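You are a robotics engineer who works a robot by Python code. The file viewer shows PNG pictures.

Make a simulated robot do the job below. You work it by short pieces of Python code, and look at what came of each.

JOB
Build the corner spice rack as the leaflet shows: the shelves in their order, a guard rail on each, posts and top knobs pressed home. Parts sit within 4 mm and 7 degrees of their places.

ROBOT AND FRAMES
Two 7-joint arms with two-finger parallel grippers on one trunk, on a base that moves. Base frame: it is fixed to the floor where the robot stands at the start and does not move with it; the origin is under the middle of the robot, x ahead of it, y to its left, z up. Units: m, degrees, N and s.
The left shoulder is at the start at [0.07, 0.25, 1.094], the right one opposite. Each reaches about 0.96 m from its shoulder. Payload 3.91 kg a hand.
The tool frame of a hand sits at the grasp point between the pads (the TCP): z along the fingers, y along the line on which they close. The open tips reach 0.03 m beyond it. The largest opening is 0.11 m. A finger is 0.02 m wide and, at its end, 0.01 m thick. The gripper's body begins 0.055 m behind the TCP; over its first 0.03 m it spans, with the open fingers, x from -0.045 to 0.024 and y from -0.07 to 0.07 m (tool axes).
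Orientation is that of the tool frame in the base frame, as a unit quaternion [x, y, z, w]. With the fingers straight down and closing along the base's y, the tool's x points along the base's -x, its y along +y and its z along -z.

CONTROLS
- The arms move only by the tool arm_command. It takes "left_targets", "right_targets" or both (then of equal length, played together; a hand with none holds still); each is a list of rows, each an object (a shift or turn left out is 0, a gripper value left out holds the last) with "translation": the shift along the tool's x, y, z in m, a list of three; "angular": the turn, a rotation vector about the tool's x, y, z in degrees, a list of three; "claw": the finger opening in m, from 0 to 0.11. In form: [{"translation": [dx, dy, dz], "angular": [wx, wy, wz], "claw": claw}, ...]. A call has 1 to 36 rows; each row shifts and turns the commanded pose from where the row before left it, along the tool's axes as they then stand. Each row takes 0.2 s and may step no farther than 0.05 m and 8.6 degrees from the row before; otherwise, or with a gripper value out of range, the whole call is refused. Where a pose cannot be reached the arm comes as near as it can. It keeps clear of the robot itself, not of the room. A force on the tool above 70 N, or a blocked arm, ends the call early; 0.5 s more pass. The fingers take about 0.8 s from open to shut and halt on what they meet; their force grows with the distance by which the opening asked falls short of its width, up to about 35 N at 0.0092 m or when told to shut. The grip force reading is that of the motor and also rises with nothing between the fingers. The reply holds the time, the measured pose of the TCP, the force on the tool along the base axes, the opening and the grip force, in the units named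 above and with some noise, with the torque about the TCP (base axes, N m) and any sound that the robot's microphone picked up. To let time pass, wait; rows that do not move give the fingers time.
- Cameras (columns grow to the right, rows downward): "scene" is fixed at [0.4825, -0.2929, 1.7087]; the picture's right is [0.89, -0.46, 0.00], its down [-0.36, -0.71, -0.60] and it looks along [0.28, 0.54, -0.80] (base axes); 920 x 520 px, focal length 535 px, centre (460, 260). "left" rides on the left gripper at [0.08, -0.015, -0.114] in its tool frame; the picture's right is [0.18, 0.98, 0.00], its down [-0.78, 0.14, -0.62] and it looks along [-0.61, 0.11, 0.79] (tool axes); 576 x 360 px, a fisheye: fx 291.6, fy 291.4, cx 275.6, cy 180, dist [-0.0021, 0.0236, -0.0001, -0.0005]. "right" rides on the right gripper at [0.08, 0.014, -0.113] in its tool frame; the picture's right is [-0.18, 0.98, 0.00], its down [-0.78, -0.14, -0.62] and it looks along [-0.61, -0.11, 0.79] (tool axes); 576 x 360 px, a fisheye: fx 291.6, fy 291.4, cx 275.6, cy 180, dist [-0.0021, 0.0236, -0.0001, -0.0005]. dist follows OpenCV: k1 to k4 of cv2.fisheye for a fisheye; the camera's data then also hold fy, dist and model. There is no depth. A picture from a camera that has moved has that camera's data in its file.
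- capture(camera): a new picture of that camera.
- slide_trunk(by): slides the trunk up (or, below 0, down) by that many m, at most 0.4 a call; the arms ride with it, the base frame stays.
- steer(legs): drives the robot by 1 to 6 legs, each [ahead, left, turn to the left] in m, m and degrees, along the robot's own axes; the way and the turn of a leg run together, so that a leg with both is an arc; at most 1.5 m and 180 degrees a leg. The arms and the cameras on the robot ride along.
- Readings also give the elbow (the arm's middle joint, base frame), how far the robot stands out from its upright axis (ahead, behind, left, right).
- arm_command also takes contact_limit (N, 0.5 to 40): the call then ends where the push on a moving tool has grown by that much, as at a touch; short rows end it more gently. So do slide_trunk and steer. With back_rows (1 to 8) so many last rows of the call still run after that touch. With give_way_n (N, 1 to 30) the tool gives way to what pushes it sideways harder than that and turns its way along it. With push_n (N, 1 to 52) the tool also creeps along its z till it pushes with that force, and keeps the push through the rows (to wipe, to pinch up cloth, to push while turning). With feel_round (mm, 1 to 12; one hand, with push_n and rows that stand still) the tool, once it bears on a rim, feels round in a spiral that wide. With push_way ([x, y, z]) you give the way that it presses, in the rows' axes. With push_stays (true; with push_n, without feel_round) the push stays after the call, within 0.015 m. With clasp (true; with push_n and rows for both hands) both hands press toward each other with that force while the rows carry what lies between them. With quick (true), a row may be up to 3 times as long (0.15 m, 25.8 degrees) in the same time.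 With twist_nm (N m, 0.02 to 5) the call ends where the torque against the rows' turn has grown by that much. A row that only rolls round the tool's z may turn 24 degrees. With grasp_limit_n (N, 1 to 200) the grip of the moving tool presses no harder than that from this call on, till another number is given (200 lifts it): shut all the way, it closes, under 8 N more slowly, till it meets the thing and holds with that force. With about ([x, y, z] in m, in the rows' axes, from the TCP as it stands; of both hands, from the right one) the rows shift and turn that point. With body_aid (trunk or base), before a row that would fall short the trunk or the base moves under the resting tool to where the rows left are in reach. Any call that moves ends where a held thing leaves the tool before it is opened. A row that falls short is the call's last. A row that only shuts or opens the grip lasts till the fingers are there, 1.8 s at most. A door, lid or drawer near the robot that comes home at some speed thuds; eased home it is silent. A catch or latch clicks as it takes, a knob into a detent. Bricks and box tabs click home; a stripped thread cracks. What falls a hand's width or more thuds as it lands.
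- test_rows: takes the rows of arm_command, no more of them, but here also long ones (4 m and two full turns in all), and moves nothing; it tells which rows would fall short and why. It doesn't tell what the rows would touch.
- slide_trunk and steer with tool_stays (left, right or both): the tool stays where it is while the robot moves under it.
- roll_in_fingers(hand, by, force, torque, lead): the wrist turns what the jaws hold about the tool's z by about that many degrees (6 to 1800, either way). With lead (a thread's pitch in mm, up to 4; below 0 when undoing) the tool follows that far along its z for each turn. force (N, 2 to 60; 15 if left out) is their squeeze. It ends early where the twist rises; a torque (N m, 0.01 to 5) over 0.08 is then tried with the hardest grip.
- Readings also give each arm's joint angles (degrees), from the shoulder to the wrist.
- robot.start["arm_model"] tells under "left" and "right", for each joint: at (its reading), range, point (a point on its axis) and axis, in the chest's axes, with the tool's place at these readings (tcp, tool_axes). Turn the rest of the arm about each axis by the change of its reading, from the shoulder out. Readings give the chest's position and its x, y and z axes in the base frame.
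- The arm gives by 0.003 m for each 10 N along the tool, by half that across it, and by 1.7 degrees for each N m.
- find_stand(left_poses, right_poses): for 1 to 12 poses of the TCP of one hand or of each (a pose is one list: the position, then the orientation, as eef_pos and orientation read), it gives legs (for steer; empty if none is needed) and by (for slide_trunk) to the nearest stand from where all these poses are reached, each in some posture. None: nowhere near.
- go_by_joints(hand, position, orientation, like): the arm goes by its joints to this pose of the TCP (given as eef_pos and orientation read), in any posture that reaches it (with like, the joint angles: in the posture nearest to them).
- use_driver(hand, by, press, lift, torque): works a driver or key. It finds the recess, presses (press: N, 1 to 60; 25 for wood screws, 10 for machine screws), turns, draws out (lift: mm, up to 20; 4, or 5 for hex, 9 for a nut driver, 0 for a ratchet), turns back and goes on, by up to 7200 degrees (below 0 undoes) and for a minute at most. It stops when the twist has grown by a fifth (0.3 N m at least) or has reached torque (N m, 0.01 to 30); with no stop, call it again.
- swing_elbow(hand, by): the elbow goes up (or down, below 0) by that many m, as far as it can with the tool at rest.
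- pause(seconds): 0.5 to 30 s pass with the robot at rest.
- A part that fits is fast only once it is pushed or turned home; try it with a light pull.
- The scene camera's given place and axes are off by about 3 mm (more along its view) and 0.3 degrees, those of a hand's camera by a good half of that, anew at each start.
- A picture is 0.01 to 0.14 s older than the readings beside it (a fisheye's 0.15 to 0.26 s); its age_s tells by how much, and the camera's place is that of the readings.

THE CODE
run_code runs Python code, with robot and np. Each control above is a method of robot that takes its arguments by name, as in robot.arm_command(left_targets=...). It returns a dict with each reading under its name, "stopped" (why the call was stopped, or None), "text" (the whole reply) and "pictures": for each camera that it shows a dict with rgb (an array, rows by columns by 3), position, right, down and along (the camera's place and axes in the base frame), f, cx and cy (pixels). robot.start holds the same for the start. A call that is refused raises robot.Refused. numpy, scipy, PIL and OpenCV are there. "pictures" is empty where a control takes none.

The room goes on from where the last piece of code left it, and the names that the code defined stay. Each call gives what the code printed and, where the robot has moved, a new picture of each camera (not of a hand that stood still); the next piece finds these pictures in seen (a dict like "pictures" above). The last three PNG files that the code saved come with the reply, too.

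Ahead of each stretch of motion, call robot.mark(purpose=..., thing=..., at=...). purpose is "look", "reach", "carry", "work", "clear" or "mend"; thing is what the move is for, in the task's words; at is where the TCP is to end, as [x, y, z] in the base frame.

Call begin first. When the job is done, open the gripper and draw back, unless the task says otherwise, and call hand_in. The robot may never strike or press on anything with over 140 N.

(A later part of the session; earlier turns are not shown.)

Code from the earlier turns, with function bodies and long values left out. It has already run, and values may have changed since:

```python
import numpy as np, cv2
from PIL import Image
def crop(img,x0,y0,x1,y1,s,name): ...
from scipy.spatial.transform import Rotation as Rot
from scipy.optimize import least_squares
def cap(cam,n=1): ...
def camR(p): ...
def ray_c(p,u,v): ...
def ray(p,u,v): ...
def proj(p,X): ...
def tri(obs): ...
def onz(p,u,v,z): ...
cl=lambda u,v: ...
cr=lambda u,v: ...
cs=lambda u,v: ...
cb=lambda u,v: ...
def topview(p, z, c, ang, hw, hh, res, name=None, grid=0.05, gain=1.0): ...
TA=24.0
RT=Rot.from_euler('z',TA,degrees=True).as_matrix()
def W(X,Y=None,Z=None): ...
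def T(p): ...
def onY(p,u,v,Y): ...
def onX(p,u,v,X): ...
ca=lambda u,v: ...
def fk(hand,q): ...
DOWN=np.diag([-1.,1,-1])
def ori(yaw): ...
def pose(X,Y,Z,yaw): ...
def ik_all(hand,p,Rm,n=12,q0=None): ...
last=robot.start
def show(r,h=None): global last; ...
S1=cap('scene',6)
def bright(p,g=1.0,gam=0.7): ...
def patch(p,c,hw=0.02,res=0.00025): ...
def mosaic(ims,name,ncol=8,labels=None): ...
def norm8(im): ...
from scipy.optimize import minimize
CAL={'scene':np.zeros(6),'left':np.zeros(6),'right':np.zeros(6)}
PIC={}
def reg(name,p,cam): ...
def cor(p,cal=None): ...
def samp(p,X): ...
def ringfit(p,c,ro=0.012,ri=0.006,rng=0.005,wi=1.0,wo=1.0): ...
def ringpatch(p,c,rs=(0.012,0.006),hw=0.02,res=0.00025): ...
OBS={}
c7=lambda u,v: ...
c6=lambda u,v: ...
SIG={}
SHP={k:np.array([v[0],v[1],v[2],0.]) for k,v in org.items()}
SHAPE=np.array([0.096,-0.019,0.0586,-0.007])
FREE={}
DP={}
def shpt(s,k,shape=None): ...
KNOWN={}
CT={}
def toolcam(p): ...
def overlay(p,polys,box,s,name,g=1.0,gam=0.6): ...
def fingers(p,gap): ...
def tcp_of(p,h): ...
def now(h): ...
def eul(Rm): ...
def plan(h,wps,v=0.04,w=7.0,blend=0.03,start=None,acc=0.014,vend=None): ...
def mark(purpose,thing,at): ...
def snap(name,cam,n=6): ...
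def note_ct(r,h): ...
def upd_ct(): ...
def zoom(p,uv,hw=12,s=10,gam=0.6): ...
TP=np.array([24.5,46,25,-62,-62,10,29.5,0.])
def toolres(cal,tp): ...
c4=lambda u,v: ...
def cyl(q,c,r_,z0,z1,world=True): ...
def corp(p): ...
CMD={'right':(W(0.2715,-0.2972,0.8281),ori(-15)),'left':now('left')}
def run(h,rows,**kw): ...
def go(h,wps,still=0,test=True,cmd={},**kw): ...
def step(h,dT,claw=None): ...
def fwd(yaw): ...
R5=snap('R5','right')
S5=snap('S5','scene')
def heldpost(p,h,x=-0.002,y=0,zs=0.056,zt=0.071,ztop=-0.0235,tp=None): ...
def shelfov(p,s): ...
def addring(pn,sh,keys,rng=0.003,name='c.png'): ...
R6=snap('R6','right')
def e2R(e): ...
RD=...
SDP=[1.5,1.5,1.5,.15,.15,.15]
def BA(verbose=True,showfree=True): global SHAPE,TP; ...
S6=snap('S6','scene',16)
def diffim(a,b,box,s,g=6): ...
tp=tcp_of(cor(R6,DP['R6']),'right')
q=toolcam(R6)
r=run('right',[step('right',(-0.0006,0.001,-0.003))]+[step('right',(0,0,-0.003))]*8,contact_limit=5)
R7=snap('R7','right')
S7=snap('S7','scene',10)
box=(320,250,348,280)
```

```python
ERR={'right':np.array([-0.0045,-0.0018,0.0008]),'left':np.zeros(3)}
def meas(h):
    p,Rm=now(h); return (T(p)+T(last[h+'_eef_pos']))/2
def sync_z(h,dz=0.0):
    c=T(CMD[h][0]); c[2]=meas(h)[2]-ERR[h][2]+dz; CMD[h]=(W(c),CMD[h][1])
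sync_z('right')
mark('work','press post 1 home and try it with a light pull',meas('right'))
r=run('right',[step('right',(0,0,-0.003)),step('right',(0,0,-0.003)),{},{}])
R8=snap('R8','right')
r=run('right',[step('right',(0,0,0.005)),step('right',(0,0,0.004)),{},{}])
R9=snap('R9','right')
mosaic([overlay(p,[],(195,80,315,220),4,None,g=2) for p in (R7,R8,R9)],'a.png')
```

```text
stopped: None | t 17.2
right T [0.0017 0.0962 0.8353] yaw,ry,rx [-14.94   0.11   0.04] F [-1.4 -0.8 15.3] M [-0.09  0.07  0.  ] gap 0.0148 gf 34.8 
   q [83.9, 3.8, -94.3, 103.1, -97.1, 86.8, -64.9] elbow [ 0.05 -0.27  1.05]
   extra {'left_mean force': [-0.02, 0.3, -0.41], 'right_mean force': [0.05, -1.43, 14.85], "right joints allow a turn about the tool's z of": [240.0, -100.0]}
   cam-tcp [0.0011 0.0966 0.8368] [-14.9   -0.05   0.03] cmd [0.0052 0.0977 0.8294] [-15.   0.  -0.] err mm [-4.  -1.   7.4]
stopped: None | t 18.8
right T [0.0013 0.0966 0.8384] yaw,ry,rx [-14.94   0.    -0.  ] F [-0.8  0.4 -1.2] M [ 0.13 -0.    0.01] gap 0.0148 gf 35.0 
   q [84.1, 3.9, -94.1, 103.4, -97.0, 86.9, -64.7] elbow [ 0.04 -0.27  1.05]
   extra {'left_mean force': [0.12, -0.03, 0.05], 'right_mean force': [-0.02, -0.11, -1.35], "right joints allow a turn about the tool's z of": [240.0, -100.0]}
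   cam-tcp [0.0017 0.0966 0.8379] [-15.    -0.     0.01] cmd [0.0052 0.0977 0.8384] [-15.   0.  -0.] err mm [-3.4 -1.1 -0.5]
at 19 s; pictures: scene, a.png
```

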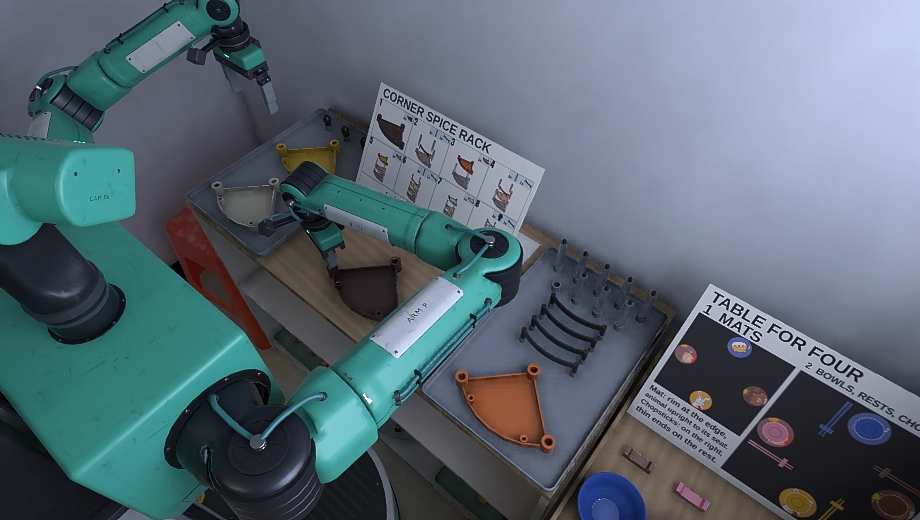

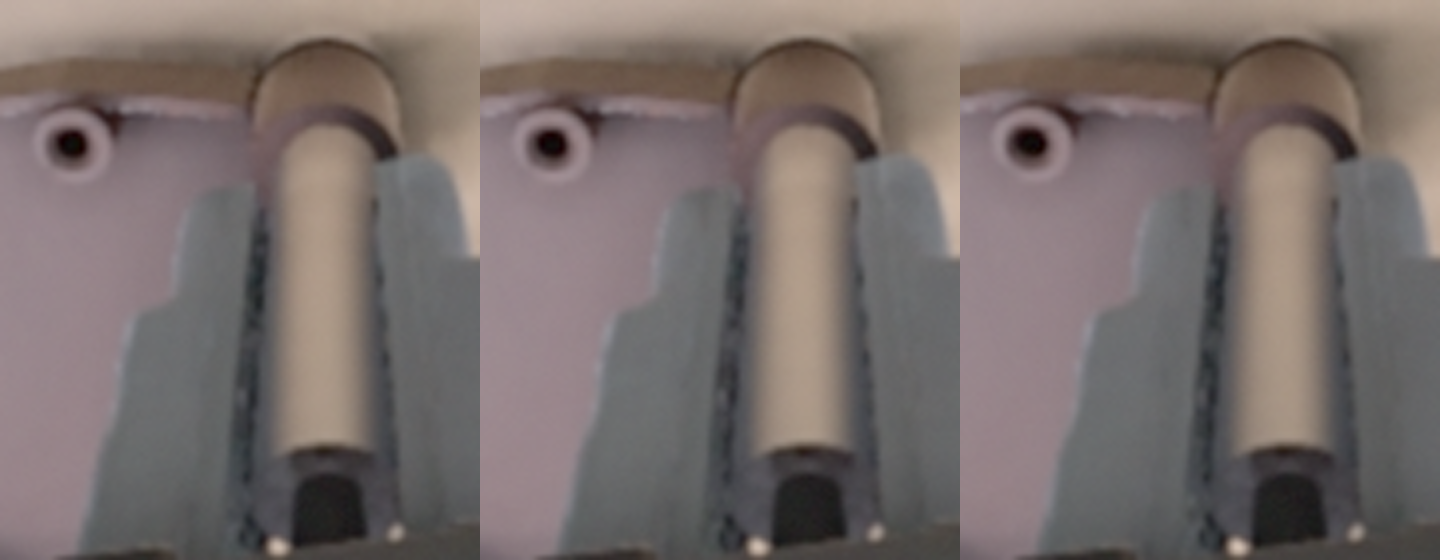

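```python
POST={'pf1':(0.2701,-0.3501),'pf2':(0.2696,-0.4001),'pf3':(0.2692,-0.4501),'pb0':(0.3167,-0.2752),'pb1':(0.3164,-0.3252),'pb2':(0.316,-0.3752),'pb3':(0.3157,-0.4252),'pb4':(0.3154,-0.4752)}
ETRAY=np.array([-0.0019,-0.0006,0.0005])
def snap(name,cam,n=6):
    p=reg(name,cap(cam,n),cam)
    if cam!='scene':
        a,Ra=tcp_of(p,cam); b=np.array(last[cam+'_eef_pos']); Rb=Rot.from_quat(last[cam+'_orientation']).as_matrix()
        Rm=Rot.from_matrix([Ra,Rb]).mean().as_matrix(); p['position']=(a+b)/2+Rm@CT[cam][0]; p['right'],p['down'],p['along']=(Rm@CT[cam][1]).T
    return p
c=T(CMD['right'][0])
mark('clear','post 1',(c[0],c[1],0.92))
r=run('right',[step('right',(0,0,-0.003)),{'claw':0.034}])
c=T(CMD['right'][0]); t=np.r_[POST['pf1'],0.8295]-ETRAY
mark('reach','post 2',t+ETRAY)
r=go('right',[((c[0],c[1],0.95),-15),((0.10,-0.26,0.95),-15),((t[0],t[1],0.94),-15),(t,-15)],blend=[0.04,0.1,0.04],still=1,v=0.045,vend=0.009)
def postview(name):
    p=snap(name,'right'); q=toolcam(p)
    return overlay(p,cyl(q,(0,0),0.008,-0.0265,0.0505,False)+cyl(q,(0,0),0.004,-0.0265,-0.0265,False),(220,85,330,225),6,None,g=2)
Image.fromarray(postview('R10')).save('a.png'); print(meas('right'))
```

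```text
stopped: None | t 19.6
right T [0.0013 0.095  0.8365] yaw,ry,rx [-15.05  -0.07  -0.15] F [ 0.3 -0.1  0.3] M [ 0.01 -0.03  0.01] gap 0.0339 gf 0.1 
   q [84.0, 4.0, -94.3, 103.4, -97.1, 86.8, -64.8] elbow [ 0.04 -0.27  1.05]
   extra {"right joints allow a turn about the tool's z of": [240.0, -100.0]}
   cam-tcp [0.0012 0.096  0.8353] [-14.98   0.1    0.05] cmd [0.0052 0.0977 0.8354] [-15.   0.  -0.] err mm [-4.  -1.7 -0.1]
stopped: None | t 24.5
right T [ 0.2703 -0.3525  0.8306] yaw,ry,rx [-15.05  -0.07  -0.15] F [ 0.2 -0.3  0.7] M [0. 0. 0.] gap 0.0339 gf 0.1 
   q [80.6, 44.5, -86.1, 76.4, -96.0, 85.7, -132.7] elbow [-0.06 -0.53  1.05]
   extra {"right joints allow a turn about the tool's z of": [300.0, -30.0]}
   cam-tcp [ 0.2695 -0.3527  0.8316] [-15.04  -0.08  -0.16] cmd [ 0.272  -0.3495  0.829 ] [-15.   0.  -0.] err mm [-2.5 -3.2  2.6]
[ 0.2699 -0.3526  0.8311]
at 24 s; pictures: scene, right, a.png
```

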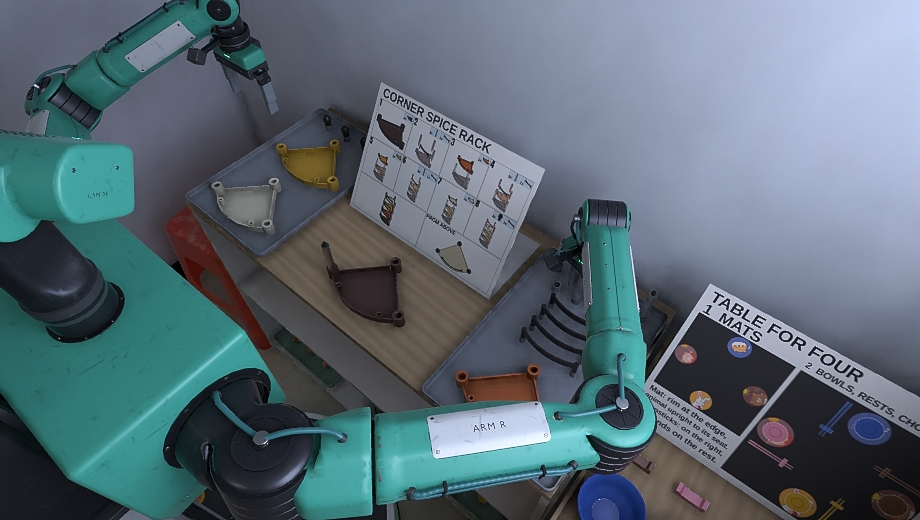

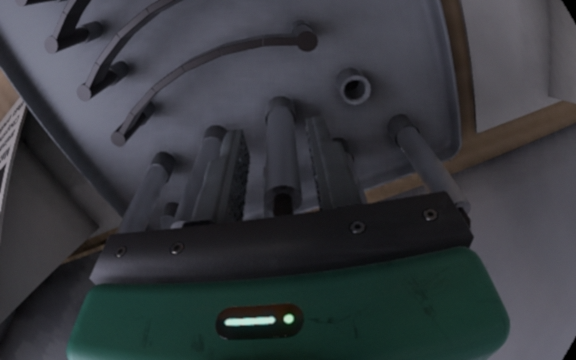

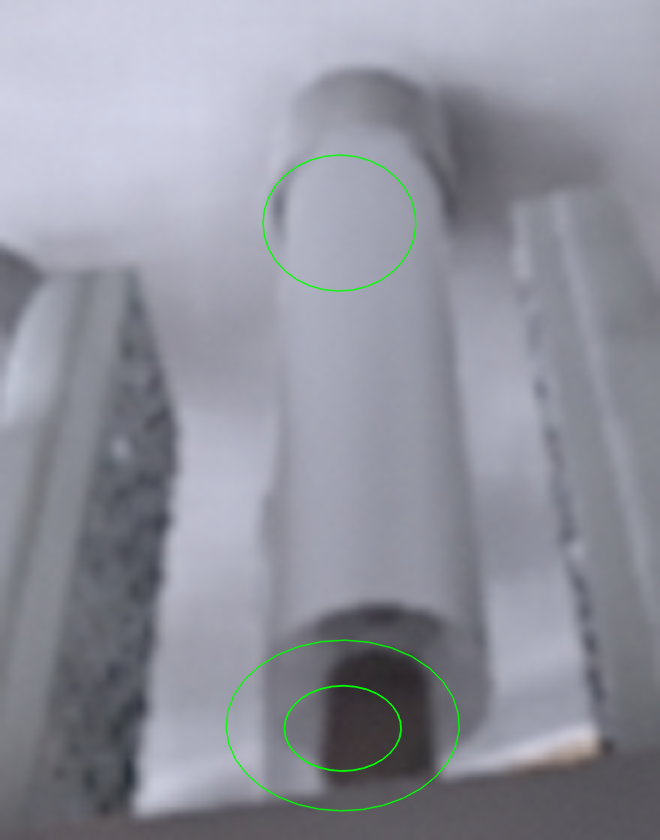

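```python
def sway(): print('chest',T(last['chest position']),last['chest axes'],'left',T(last['left_eef_pos']),last['robot x, y, heading'])
sway()
r=run('right',[step('right',(-0.0003,0.0005,-0.0008),0.028),{'claw':0.024}]); sway()
Image.fromarray(postview('R11')).save('a.png'); print(meas('right'))
```

```text
chest [-0.4211 -0.0177  1.1004] [[0.911, 0.4125, -0.004], [-0.4125, 0.911, -0.0004], [0.0035, 0.002, 1.0]] left [0.1208 0.4045 1.0295] [0.2021, 0.1535, 24.3]
stopped: None | t 25.3
right T [ 0.2695 -0.3526  0.8295] yaw,ry,rx [-15.05   0.04  -0.11] F [-0.7  0.7  0.5] M [-0.01  0.05  0.01] gap 0.0238 gf 0.0 
   q [80.5, 44.4, -86.1, 76.4, -96.0, 85.7, -132.7] elbow [-0.06 -0.53  1.05]
   extra {"right joints allow a turn about the tool's z of": [300.0, -30.0]}
   cam-tcp [ 0.2688 -0.3522  0.8293] [-14.96   0.14  -0.05] cmd [ 0.2717 -0.349   0.8282] [-15.   0.  -0.] err mm [-2.9 -3.2  1.1]
chest [-0.4212 -0.0178  1.1004] [[0.911, 0.4124, -0.004], [-0.4125, 0.911, -0.0004], [0.0035, 0.002, 1.0]] left [0.1208 0.4045 1.0295] [0.2021, 0.1535, 24.3]
[ 0.2691 -0.3524  0.8294]
at 25 s; pictures: scene, right, a.png
```

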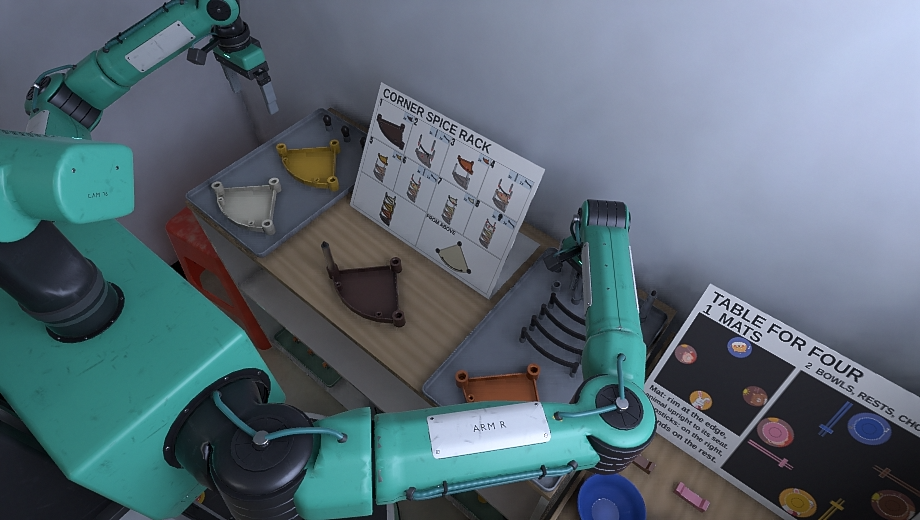

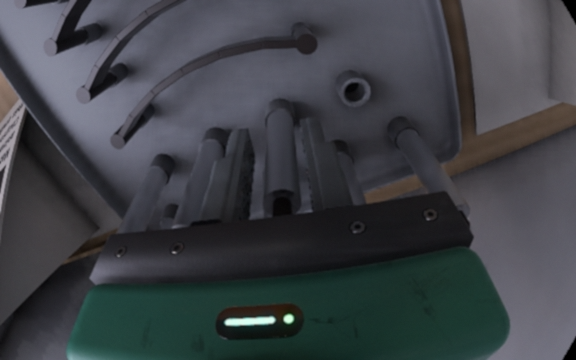

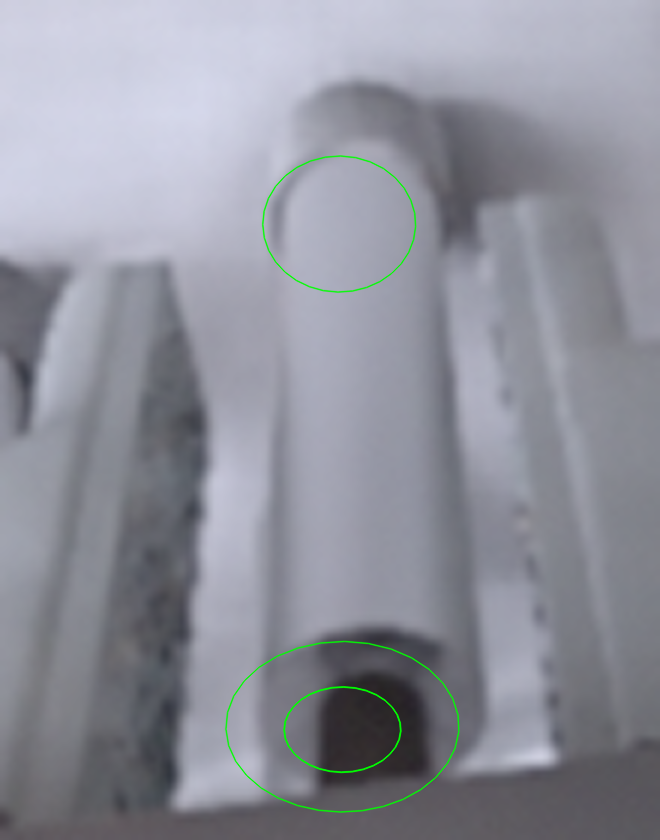

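```python
r=run('right',[{'translation':[0,0.002,0],'claw':0.02},{'claw':0.0}])
im0=postview('R12')
assert 0.0135<last['right_finger_gap']<0.0165
ERACK=np.array([-0.0045,-0.0018,0.0008])
s=shpt(SHP['br'],'A'); t=np.r_[s[:2],0.861]-ERACK; c=T(CMD['right'][0])
mark('carry','post 2 to the corner socket of the brown shelf',(s[0],s[1],0.836))
r=go('right',[((c[0],c[1],0.91),-15),((0.11,-0.27,0.91),-15),((t[0],t[1],0.90),-15),(t,-15)],blend=[0.045,0.08,0.035],still=1,vend=0.008)
def arcfit(p,c,ro=0.012,ri=0.006,rng=0.006,half=80):
    d=T(p['position'])-c; a0=np.arctan2(d[1],d[0])
    a=a0+np.radians(np.linspace(-half,half,41)); n=np.stack([np.cos(a),np.sin(a),0*a],-1)
    e=max(0.0003,0.6*np.linalg.norm(W(c)-p['position'])/p['f'])
    def sc(d):
        d=np.asarray(d); cc=np.array(c)+np.concatenate([d,np.zeros(d.shape[:-1]+(1,))],-1); cc=cc[...,None,:]
        go_=np.linalg.norm(samp(p,cc+n*(ro+e))-samp(p,cc+n*(ro-e)),axis=-1)
        gi=(samp(p,cc+n*(ri+e))-samp(p,cc+n*(ri-e))).sum(-1)/1.7
        return np.sqrt(go_+1).mean(-1)+np.sqrt(np.clip(gi,0,None)+1).mean(-1)
    g=np.arange(-rng,rng+1e-9,0.0004); G=np.stack(np.meshgrid(g,g),-1).reshape(-1,2)
    d0=G[np.argmax(sc(G))]
    s=minimize(lambda d:-sc(d*1e-3),d0*1e3,method='Nelder-Mead',options=dict(xatol=0.01,fatol=1e-4,initial_simplex=d0*1e3+np.array([[0,0],[.3,0],[0,.3]])))
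    return np.array(c)+np.r_[s.x*1e-3,0]
def aim(name,h,s,new=True,ri=0.0065):
    p=snap(name,h) if new else PIC[name]; q=cor(p); c=arcfit(q,s,ri=ri); P_,Rm=tcp_of(p,h); ax=T(P_+Rm[:,2]*0.06)
    print(name,'socket',c,'expected',s,'axis',ax,'move mm',np.round((c-ax)[:2]*1e3,1))
    u=int(proj(q,W(c))[0])
    im=overlay(p,cyl(q,c,0.012,c[2],c[2])+cyl(q,c,ri,c[2],c[2])+cyl(toolcam(p),(0,0),0.008,-0.0265,0.0505,False),(u-55,70,u+55,210),6,None,g=2)
    return (c-ax)[:2],im
_,im2=aim('R6','right',shpt(SHP['br'],'L'),False)
d,im=aim('R13','right',s); mosaic([im0,im],'a.png'); mosaic([im2],'b.png')
```

```text
stopped: None | t 26.7
right T [ 0.2717 -0.3496  0.8298] yaw,ry,rx [-15.05  -0.07  -0.15] F [ 0.1 -3.1  0.1] M [-0.14  0.05  0.  ] gap 0.0149 gf 35.4 
   q [80.6, 44.1, -86.1, 76.3, -96.2, 85.6, -132.4] elbow [-0.05 -0.53  1.05]
   extra {"right joints allow a turn about the tool's z of": [300.0, -40.0]}
   cam-tcp [ 0.2714 -0.3492  0.8303] [-14.97  -0.06  -0.07] cmd [ 0.2722 -0.3471  0.8282] [-15.   0.  -0.] err mm [-0.8 -2.1  2.1]
stopped: None | t 31.0
right T [0.0989 0.0015 0.86  ] yaw,ry,rx [-15.05  -0.11  -0.04] F [-0.1  0.4  0.1] M [-0.01  0.01  0.03] gap 0.0149 gf 35.0 
   q [82.8, 17.1, -87.7, 100.2, -97.1, 91.3, -81.8] elbow [ 0.03 -0.36  1.05]
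   extra {"right joints allow a turn about the tool's z of": [260.0, -90.0]}
   cam-tcp [0.099  0.0017 0.86  ] [-14.93  -0.06  -0.09] cmd [0.1025 0.0034 0.8602] [-15.   0.  -0.] err mm [-3.4 -1.7 -0.2]
R6 socket [0.0012 0.0945 0.7851] expected [0.0009 0.0958 0.7851] axis [0.0012 0.0931 0.7986] move mm [-0.   1.4]
R13 socket [ 0.0973 -0.0003  0.7851] expected [0.098  0.0016 0.7851] axis [0.099  0.0015 0.8   ] move mm [-1.8 -1.8]
at 31 s; pictures: scene, right, a.png, b.png
```

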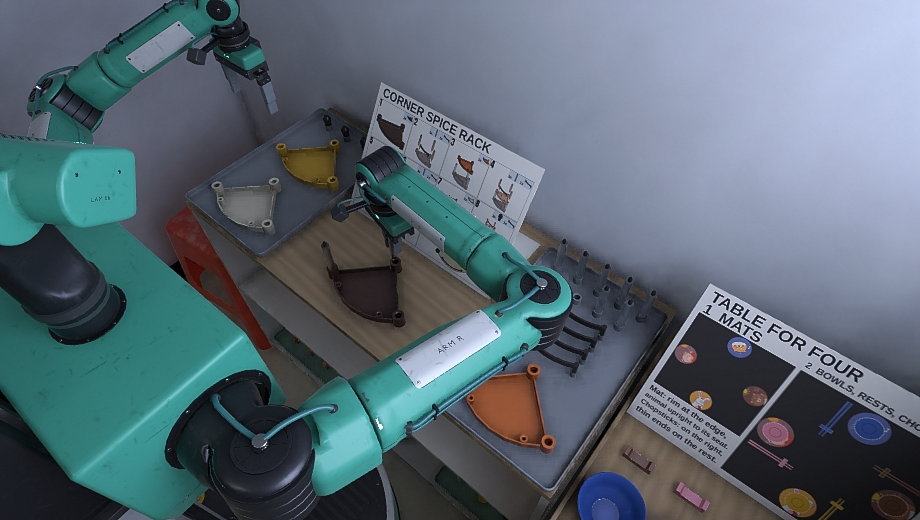

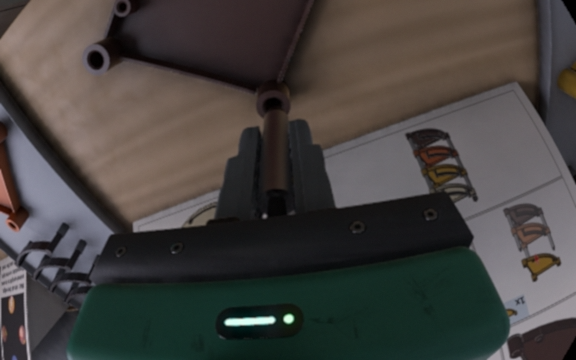

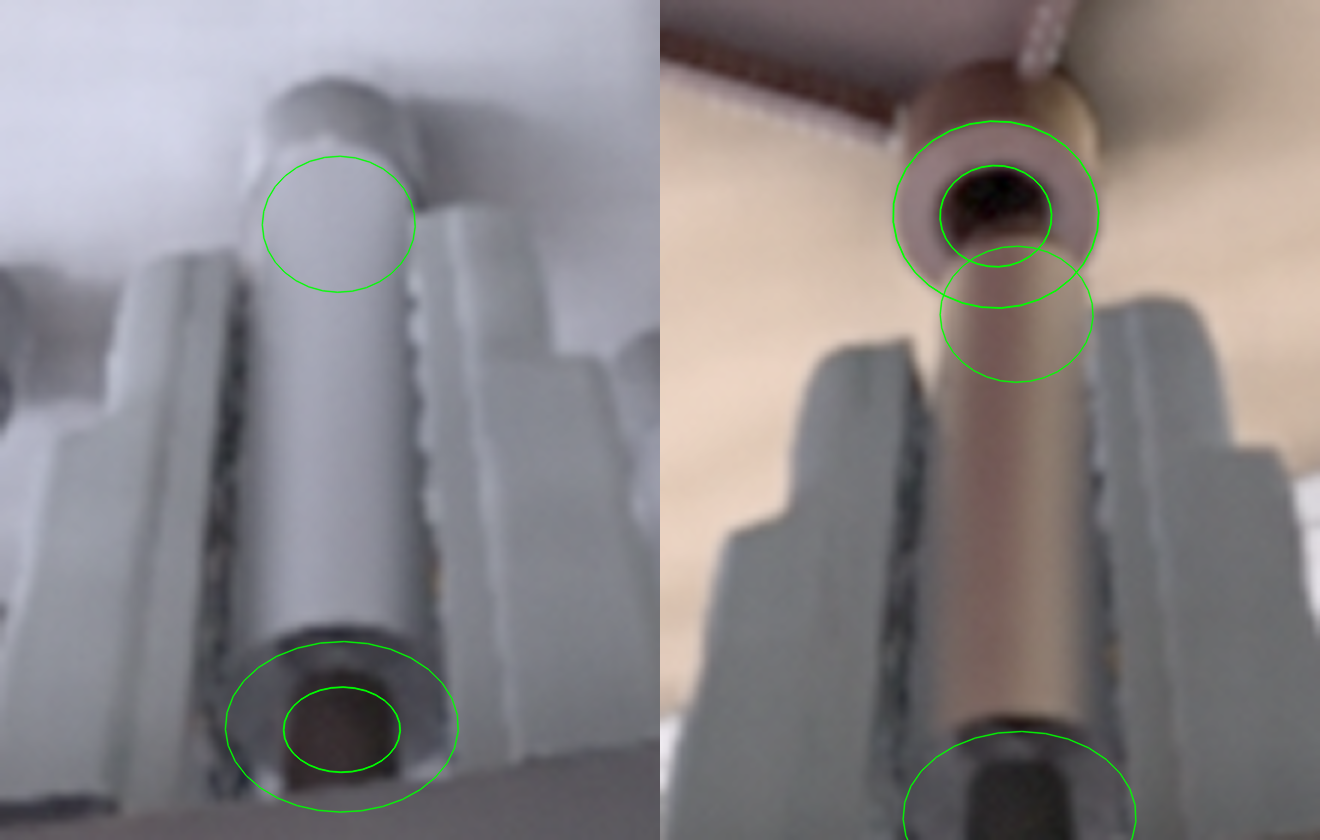

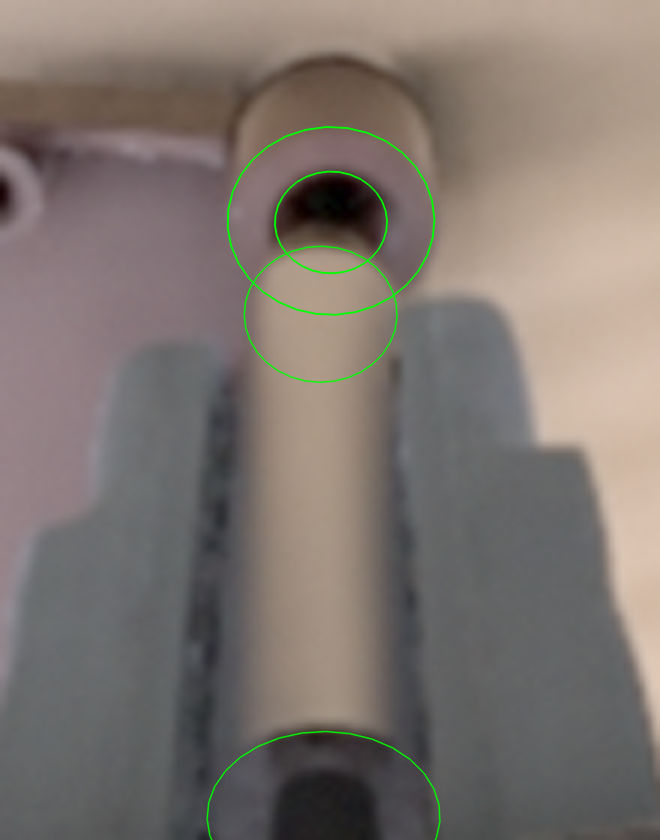

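```python
def insert(h,d,depth,lim=12,first=0.003):
    n=int(np.ceil((depth-first)/0.004)); 
    r=run(h,[step(h,(d[0],d[1],-first))]+[step(h,(0,0,-(depth-first)/n))]*n,contact_limit=lim)
    if r['stopped']: sync_z(h,-max(0,last[h+'_ft_force'][2])*0.00033)
    print('HEARD',r.get('heard'),'at',meas(h)); return r
mark('work','press post 2 home',(s[0],s[1],0.836))
r=insert('right',(-0.0002,-0.0013),0.034)
Image.fromarray(postview('R14')).save('a.png')
```

```text
stopped: stopped in row 9 (right hand): the force on the tool changed by as much as was asked; the commanded pose now lies on the row's line, as far along as the tool got | t 33.4
right T [0.098  0.0009 0.8373] yaw,ry,rx [-15.05  -0.22  -0.08] F [1.7 0.2 0.5] M [-0.03 -0.03 -0.01] gap 0.0149 gf 35.3 
   q [81.0, 17.3, -89.1, 100.0, -99.1, 89.6, -82.0] elbow [ 0.03 -0.37  1.03]
   extra {"right joints allow a turn about the tool's z of": [260.0, -90.0], 'heard': 'snap', 'stopped in row 9 (right hand)': "the force on the tool changed by as much as was asked; the commanded pose now lies on the row's line, as far along as the tool got"}
   cam-tcp [0.0985 0.0003 0.8367] [-15.    -0.24  -0.06] cmd [0.1023 0.0021 0.8262] [-15.   0.  -0.] err mm [-3.8 -1.8 10.5]
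HEARD snap at [0.0982 0.0006 0.837 ]
at 33 s; pictures: scene, right, a.png
```

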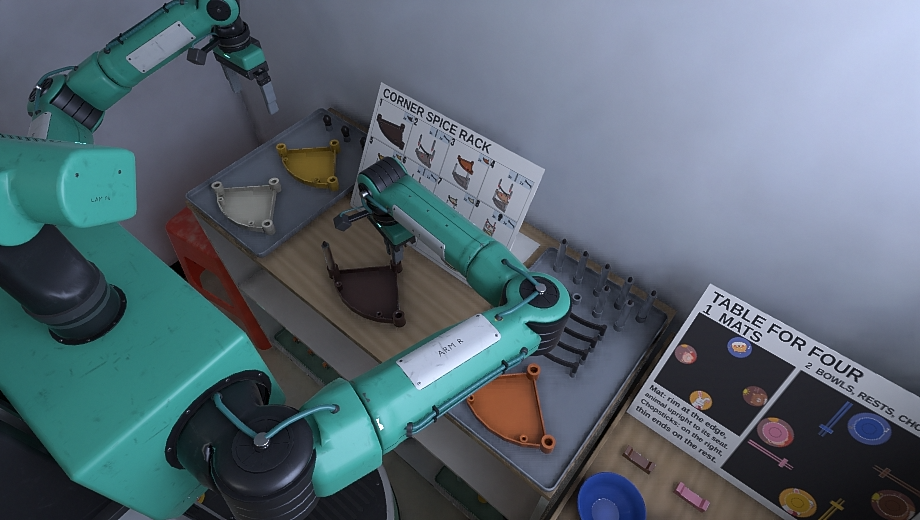

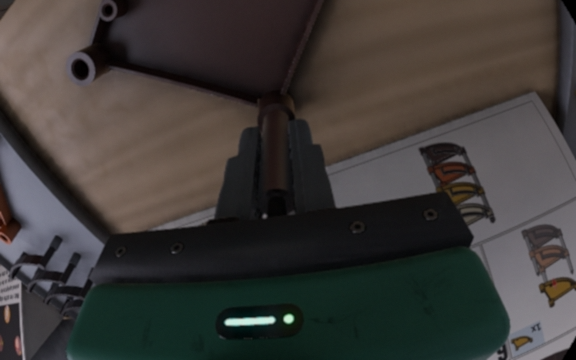

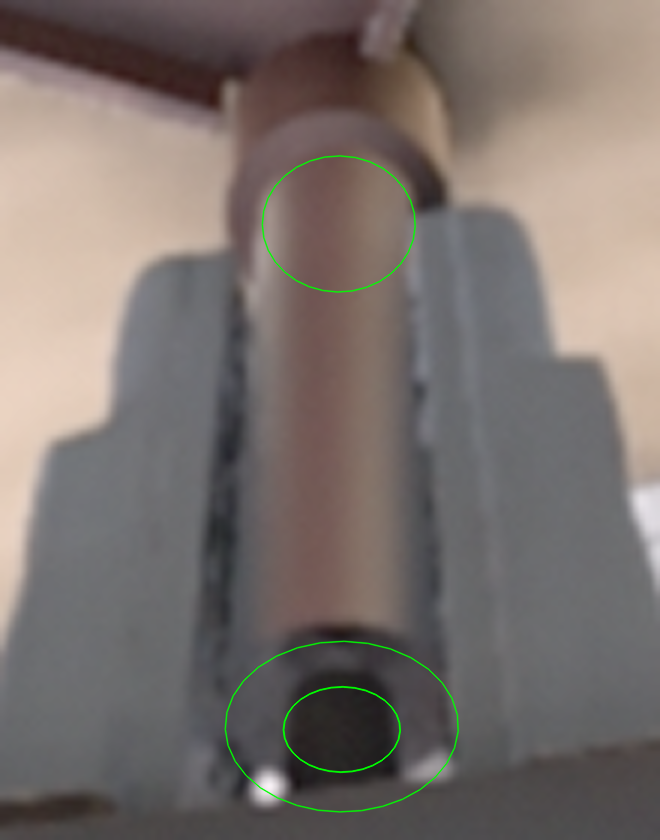

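```python
ETRAY=np.array([-0.0022,-0.0032,0.0018])
def release(h,thing,gap=0.034,up=0.09):
    c=meas(h); mark('clear',thing,c+[0,0,up]); return run(h,[{'claw':gap}])
def to_post(k,thing,zup,yaw=-15,via=None):
    c=T(CMD['right'][0]); t=np.r_[POST[k],0.8295]-ETRAY; y0=eul(CMD['right'][1])[0]
    mark('reach',thing,t+ETRAY)
    return go('right',[((c[0],c[1],zup),CMD['right'][1]),(via or (0.11,-0.28,max(0.95,zup-0.03)),yaw+0.3*(y0-yaw),0.034),((t[0],t[1],0.94),yaw),(t,yaw)],blend=[0.04,0.1,0.04],still=1,v=0.045,vend=0.009)
release('right','post 2')
r=to_post('pf2','post 3',0.95)
Image.fromarray(postview('R15')).save('a.png'); print(meas('right'))
```

```text
stopped: None | t 33.9
right T [0.0981 0.0005 0.8372] yaw,ry,rx [-14.94  -0.22  -0.08] F [0.  0.1 0.2] M [0.   0.01 0.  ] gap 0.034 gf 0.1 
   q [81.0, 17.3, -89.1, 100.2, -99.1, 89.7, -81.9] elbow [ 0.03 -0.37  1.03]
   extra {'left_mean force': [0.17, 0.06, 0.12], 'right_mean force': [0.23, -0.25, -0.02], "right joints allow a turn about the tool's z of": [260.0, -90.0]}
   cam-tcp [0.0968 0.0004 0.8363] [-15.02  -0.2   -0.1 ] cmd [0.1023 0.0021 0.836 ] [-15.   0.  -0.] err mm [-5.5 -1.7  0.3]
stopped: None | t 38.7
right T [ 0.2717 -0.3969  0.8284] yaw,ry,rx [-15.05  -0.11  -0.04] F [ 0.4 -0.3 -0.3] M [0.01 0.01 0.01] gap 0.034 gf 0.1 
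   q [79.1, 47.4, -82.9, 74.2, -97.0, 86.8, -138.1] elbow [-0.07 -0.55  1.04]
   extra {"right joints allow a turn about the tool's z of": [310.0, -30.0]}
   cam-tcp [ 0.2715 -0.3987  0.8284] [-15.02  -0.18  -0.05] cmd [ 0.2718 -0.3969  0.8277] [-15.   0.  -0.] err mm [-0.3 -1.8  0.7]
[ 0.2716 -0.3978  0.8284]
at 39 s; pictures: scene, right, a.png
```

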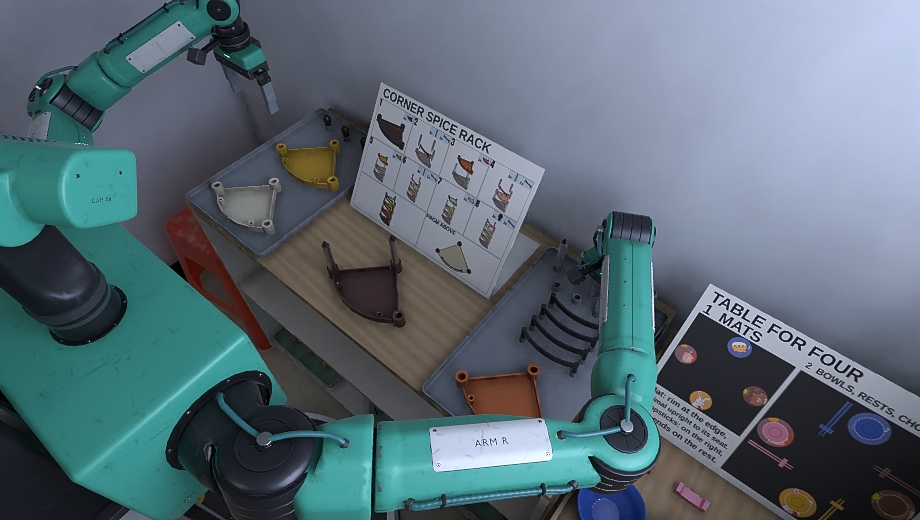

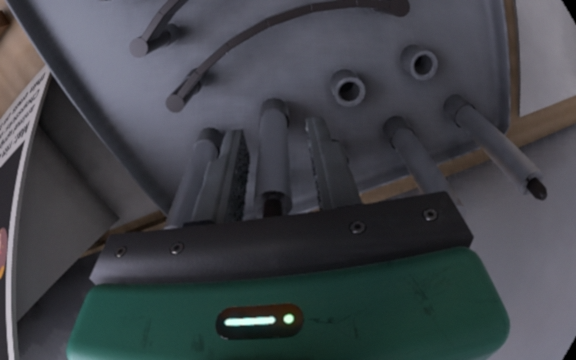

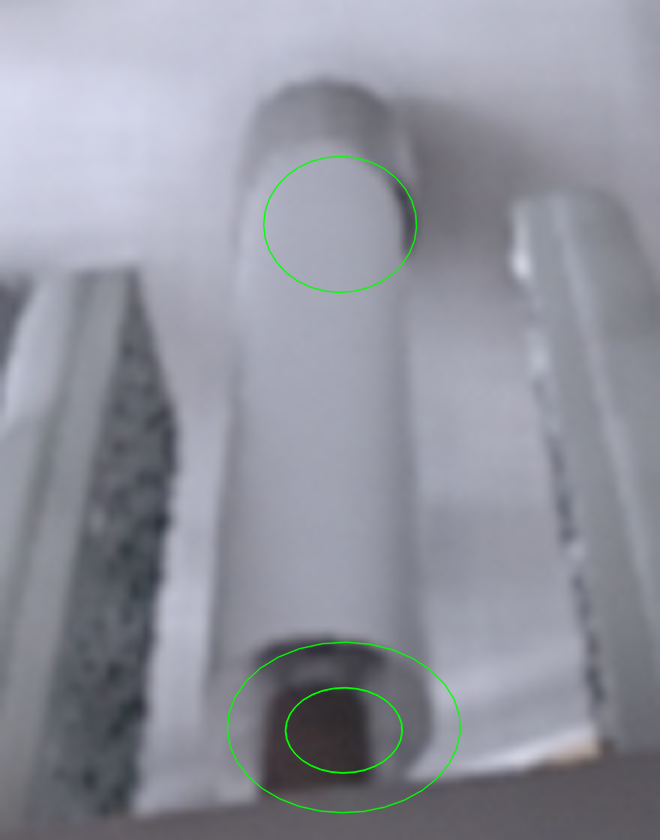

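```python
def grip(h,d=(0,0,0),pre=0.022,lo=0.0135,hi=0.0165):
    r=run(h,[{'translation':[float(x) for x in d],'claw':pre},{'claw':0.0}])
    assert lo<last[h+'_finger_gap']<hi, 'grip'
    return r
grip('right',(0.0012,-0.0014,-0.0005))
print('grasp z',meas('right'))
ERACK=np.array([-0.0035,-0.0012,0.0005])
s=shpt(SHP['br'],'R'); t=np.r_[s[:2],0.860]-ERACK; c=T(CMD['right'][0])
mark('carry','post 3 to the right socket of the brown shelf',(s[0],s[1],0.836))
r=go('right',[((c[0],c[1],0.91),-15),((t[0],t[1],0.90),-15),(t,-15)],blend=[0.045,0.035],still=1,vend=0.008)
d,im=aim('R16','right',s); mosaic([im],'a.png')
```

```text
stopped: None | t 39.4
right T [ 0.2697 -0.3979  0.8286] yaw,ry,rx [-14.94  -0.11  -0.04] F [0.9 0.6 0. ] M [-0.01 -0.05  0.  ] gap 0.015 gf 34.9 
   q [79.1, 47.8, -82.9, 74.7, -97.0, 86.8, -138.0] elbow [-0.07 -0.55  1.04]
   extra {"right joints allow a turn about the tool's z of": [310.0, -30.0]}
   cam-tcp [ 0.2701 -0.3989  0.8285] [-14.99  -0.19  -0.01] cmd [ 0.2703 -0.3979  0.8282] [-15.   0.  -0.] err mm [-0.2 -0.9  0.3]
grasp z [ 0.2699 -0.3984  0.8285]
stopped: None | t 43.7
right T [ 0.0056 -0.096   0.8597] yaw,ry,rx [-15.05  -0.07  -0.15] F [-0.6 -0.2  0.3] M [-0.01  0.01  0.02] gap 0.015 gf 35.2 
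   q [79.5, 33.0, -86.2, 124.3, -98.7, 93.4, -74.0] elbow [-0.01 -0.47  1.04]
   extra {"right joints allow a turn about the tool's z of": [250.0, -90.0]}
   cam-tcp [ 0.0053 -0.0974  0.8589] [-14.97  -0.06  -0.08] cmd [ 0.0072 -0.0943  0.8595] [-15.   0.  -0.] err mm [-2.  -3.1 -0.6]
R16 socket [ 0.0034 -0.0966  0.7851] expected [ 0.0037 -0.0955  0.7851] axis [ 0.0055 -0.0968  0.7993] move mm [-2.1  0.2]
at 44 s; pictures: scene, right, a.png
```

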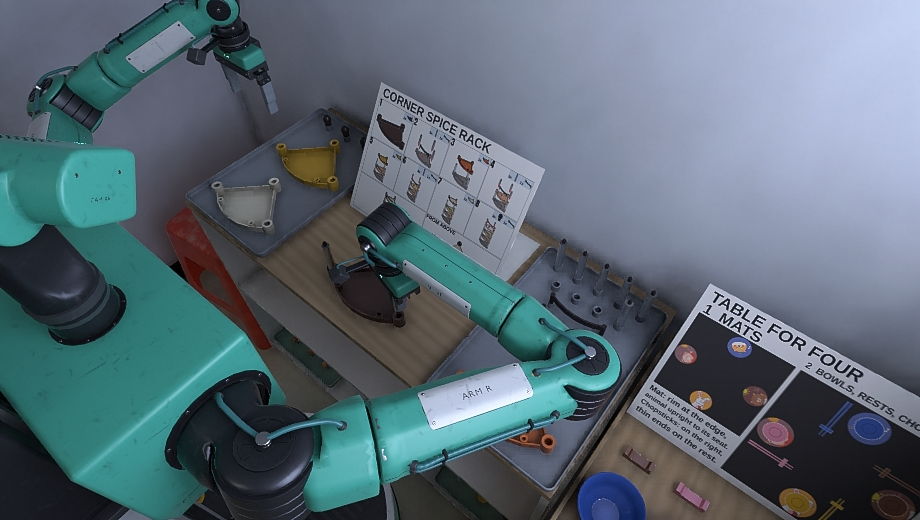

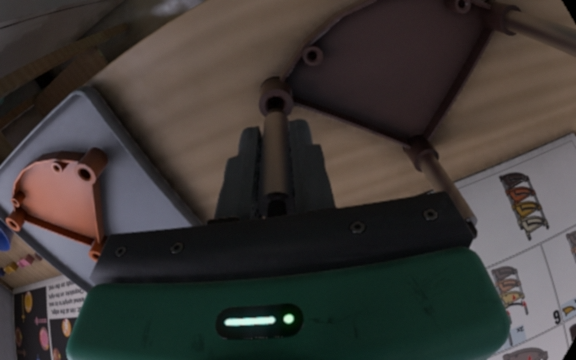

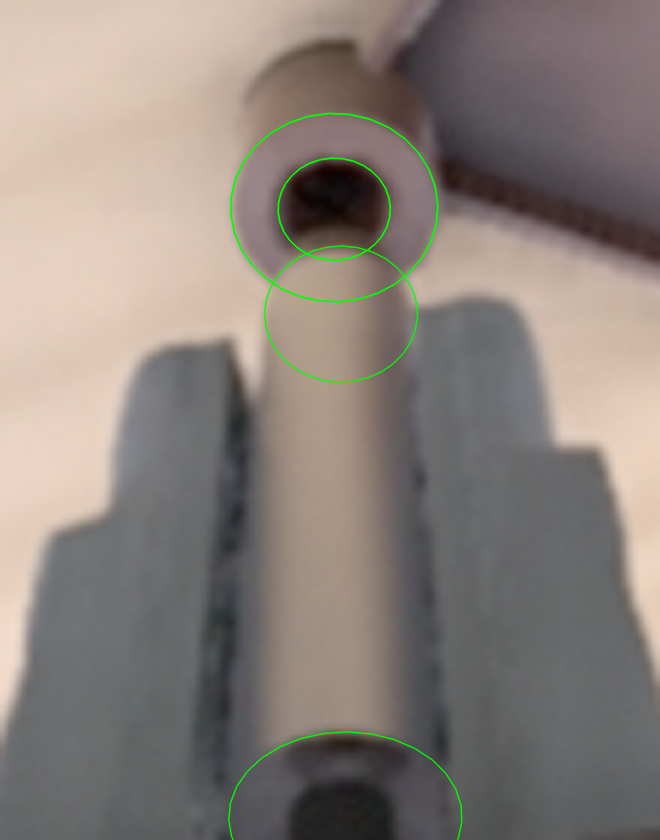

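```python
mark('work','press post 3 home',(s[0],s[1],0.835))
r=insert('right',(-0.0019,0.0002),0.034)
Image.fromarray(postview('R17')).save('a.png')
mosaic([topview(cor(PIC[n]),0.80,W(0.175,-0.375,0),TA,0.085,0.095,0.0004,gain=1.8,grid=0.02) for n in ['R2','R3','R10','S6','R1','S0']],'b.png',3)
crop(bright(PIC['R10'],1.6),30,0,340,160,4,'c.png')
```

```text
stopped: stopped in row 9 (right hand): the force on the tool changed by as much as was asked; the commanded pose now lies on the row's line, as far along as the tool got | t 46.1
right T [ 0.0028 -0.0964  0.8357] yaw,ry,rx [-14.94   0.    -0.  ] F [ 0.4 -0.1 -0.1] M [ 0.1   0.06 -0.04] gap 0.015 gf 35.3 
   q [77.3, 33.0, -87.9, 124.0, -101.7, 91.9, -74.0] elbow [-0.01 -0.47  1.02]
   extra {"right joints allow a turn about the tool's z of": [250.0, -100.0], 'heard': 'snap', 'stopped in row 9 (right hand)': "the force on the tool changed by as much as was asked; the commanded pose now lies on the row's line, as far along as the tool got"}
   cam-tcp [ 0.0021 -0.0958  0.8348] [-15.03  -0.04  -0.08] cmd [ 0.0053 -0.0941  0.8255] [-15.   0.  -0.] err mm [-3.2 -1.8  9.3]
HEARD snap at [ 0.0025 -0.0961  0.8353]
at 46 s; pictures: scene, right, a.png, b.png, c.png
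```

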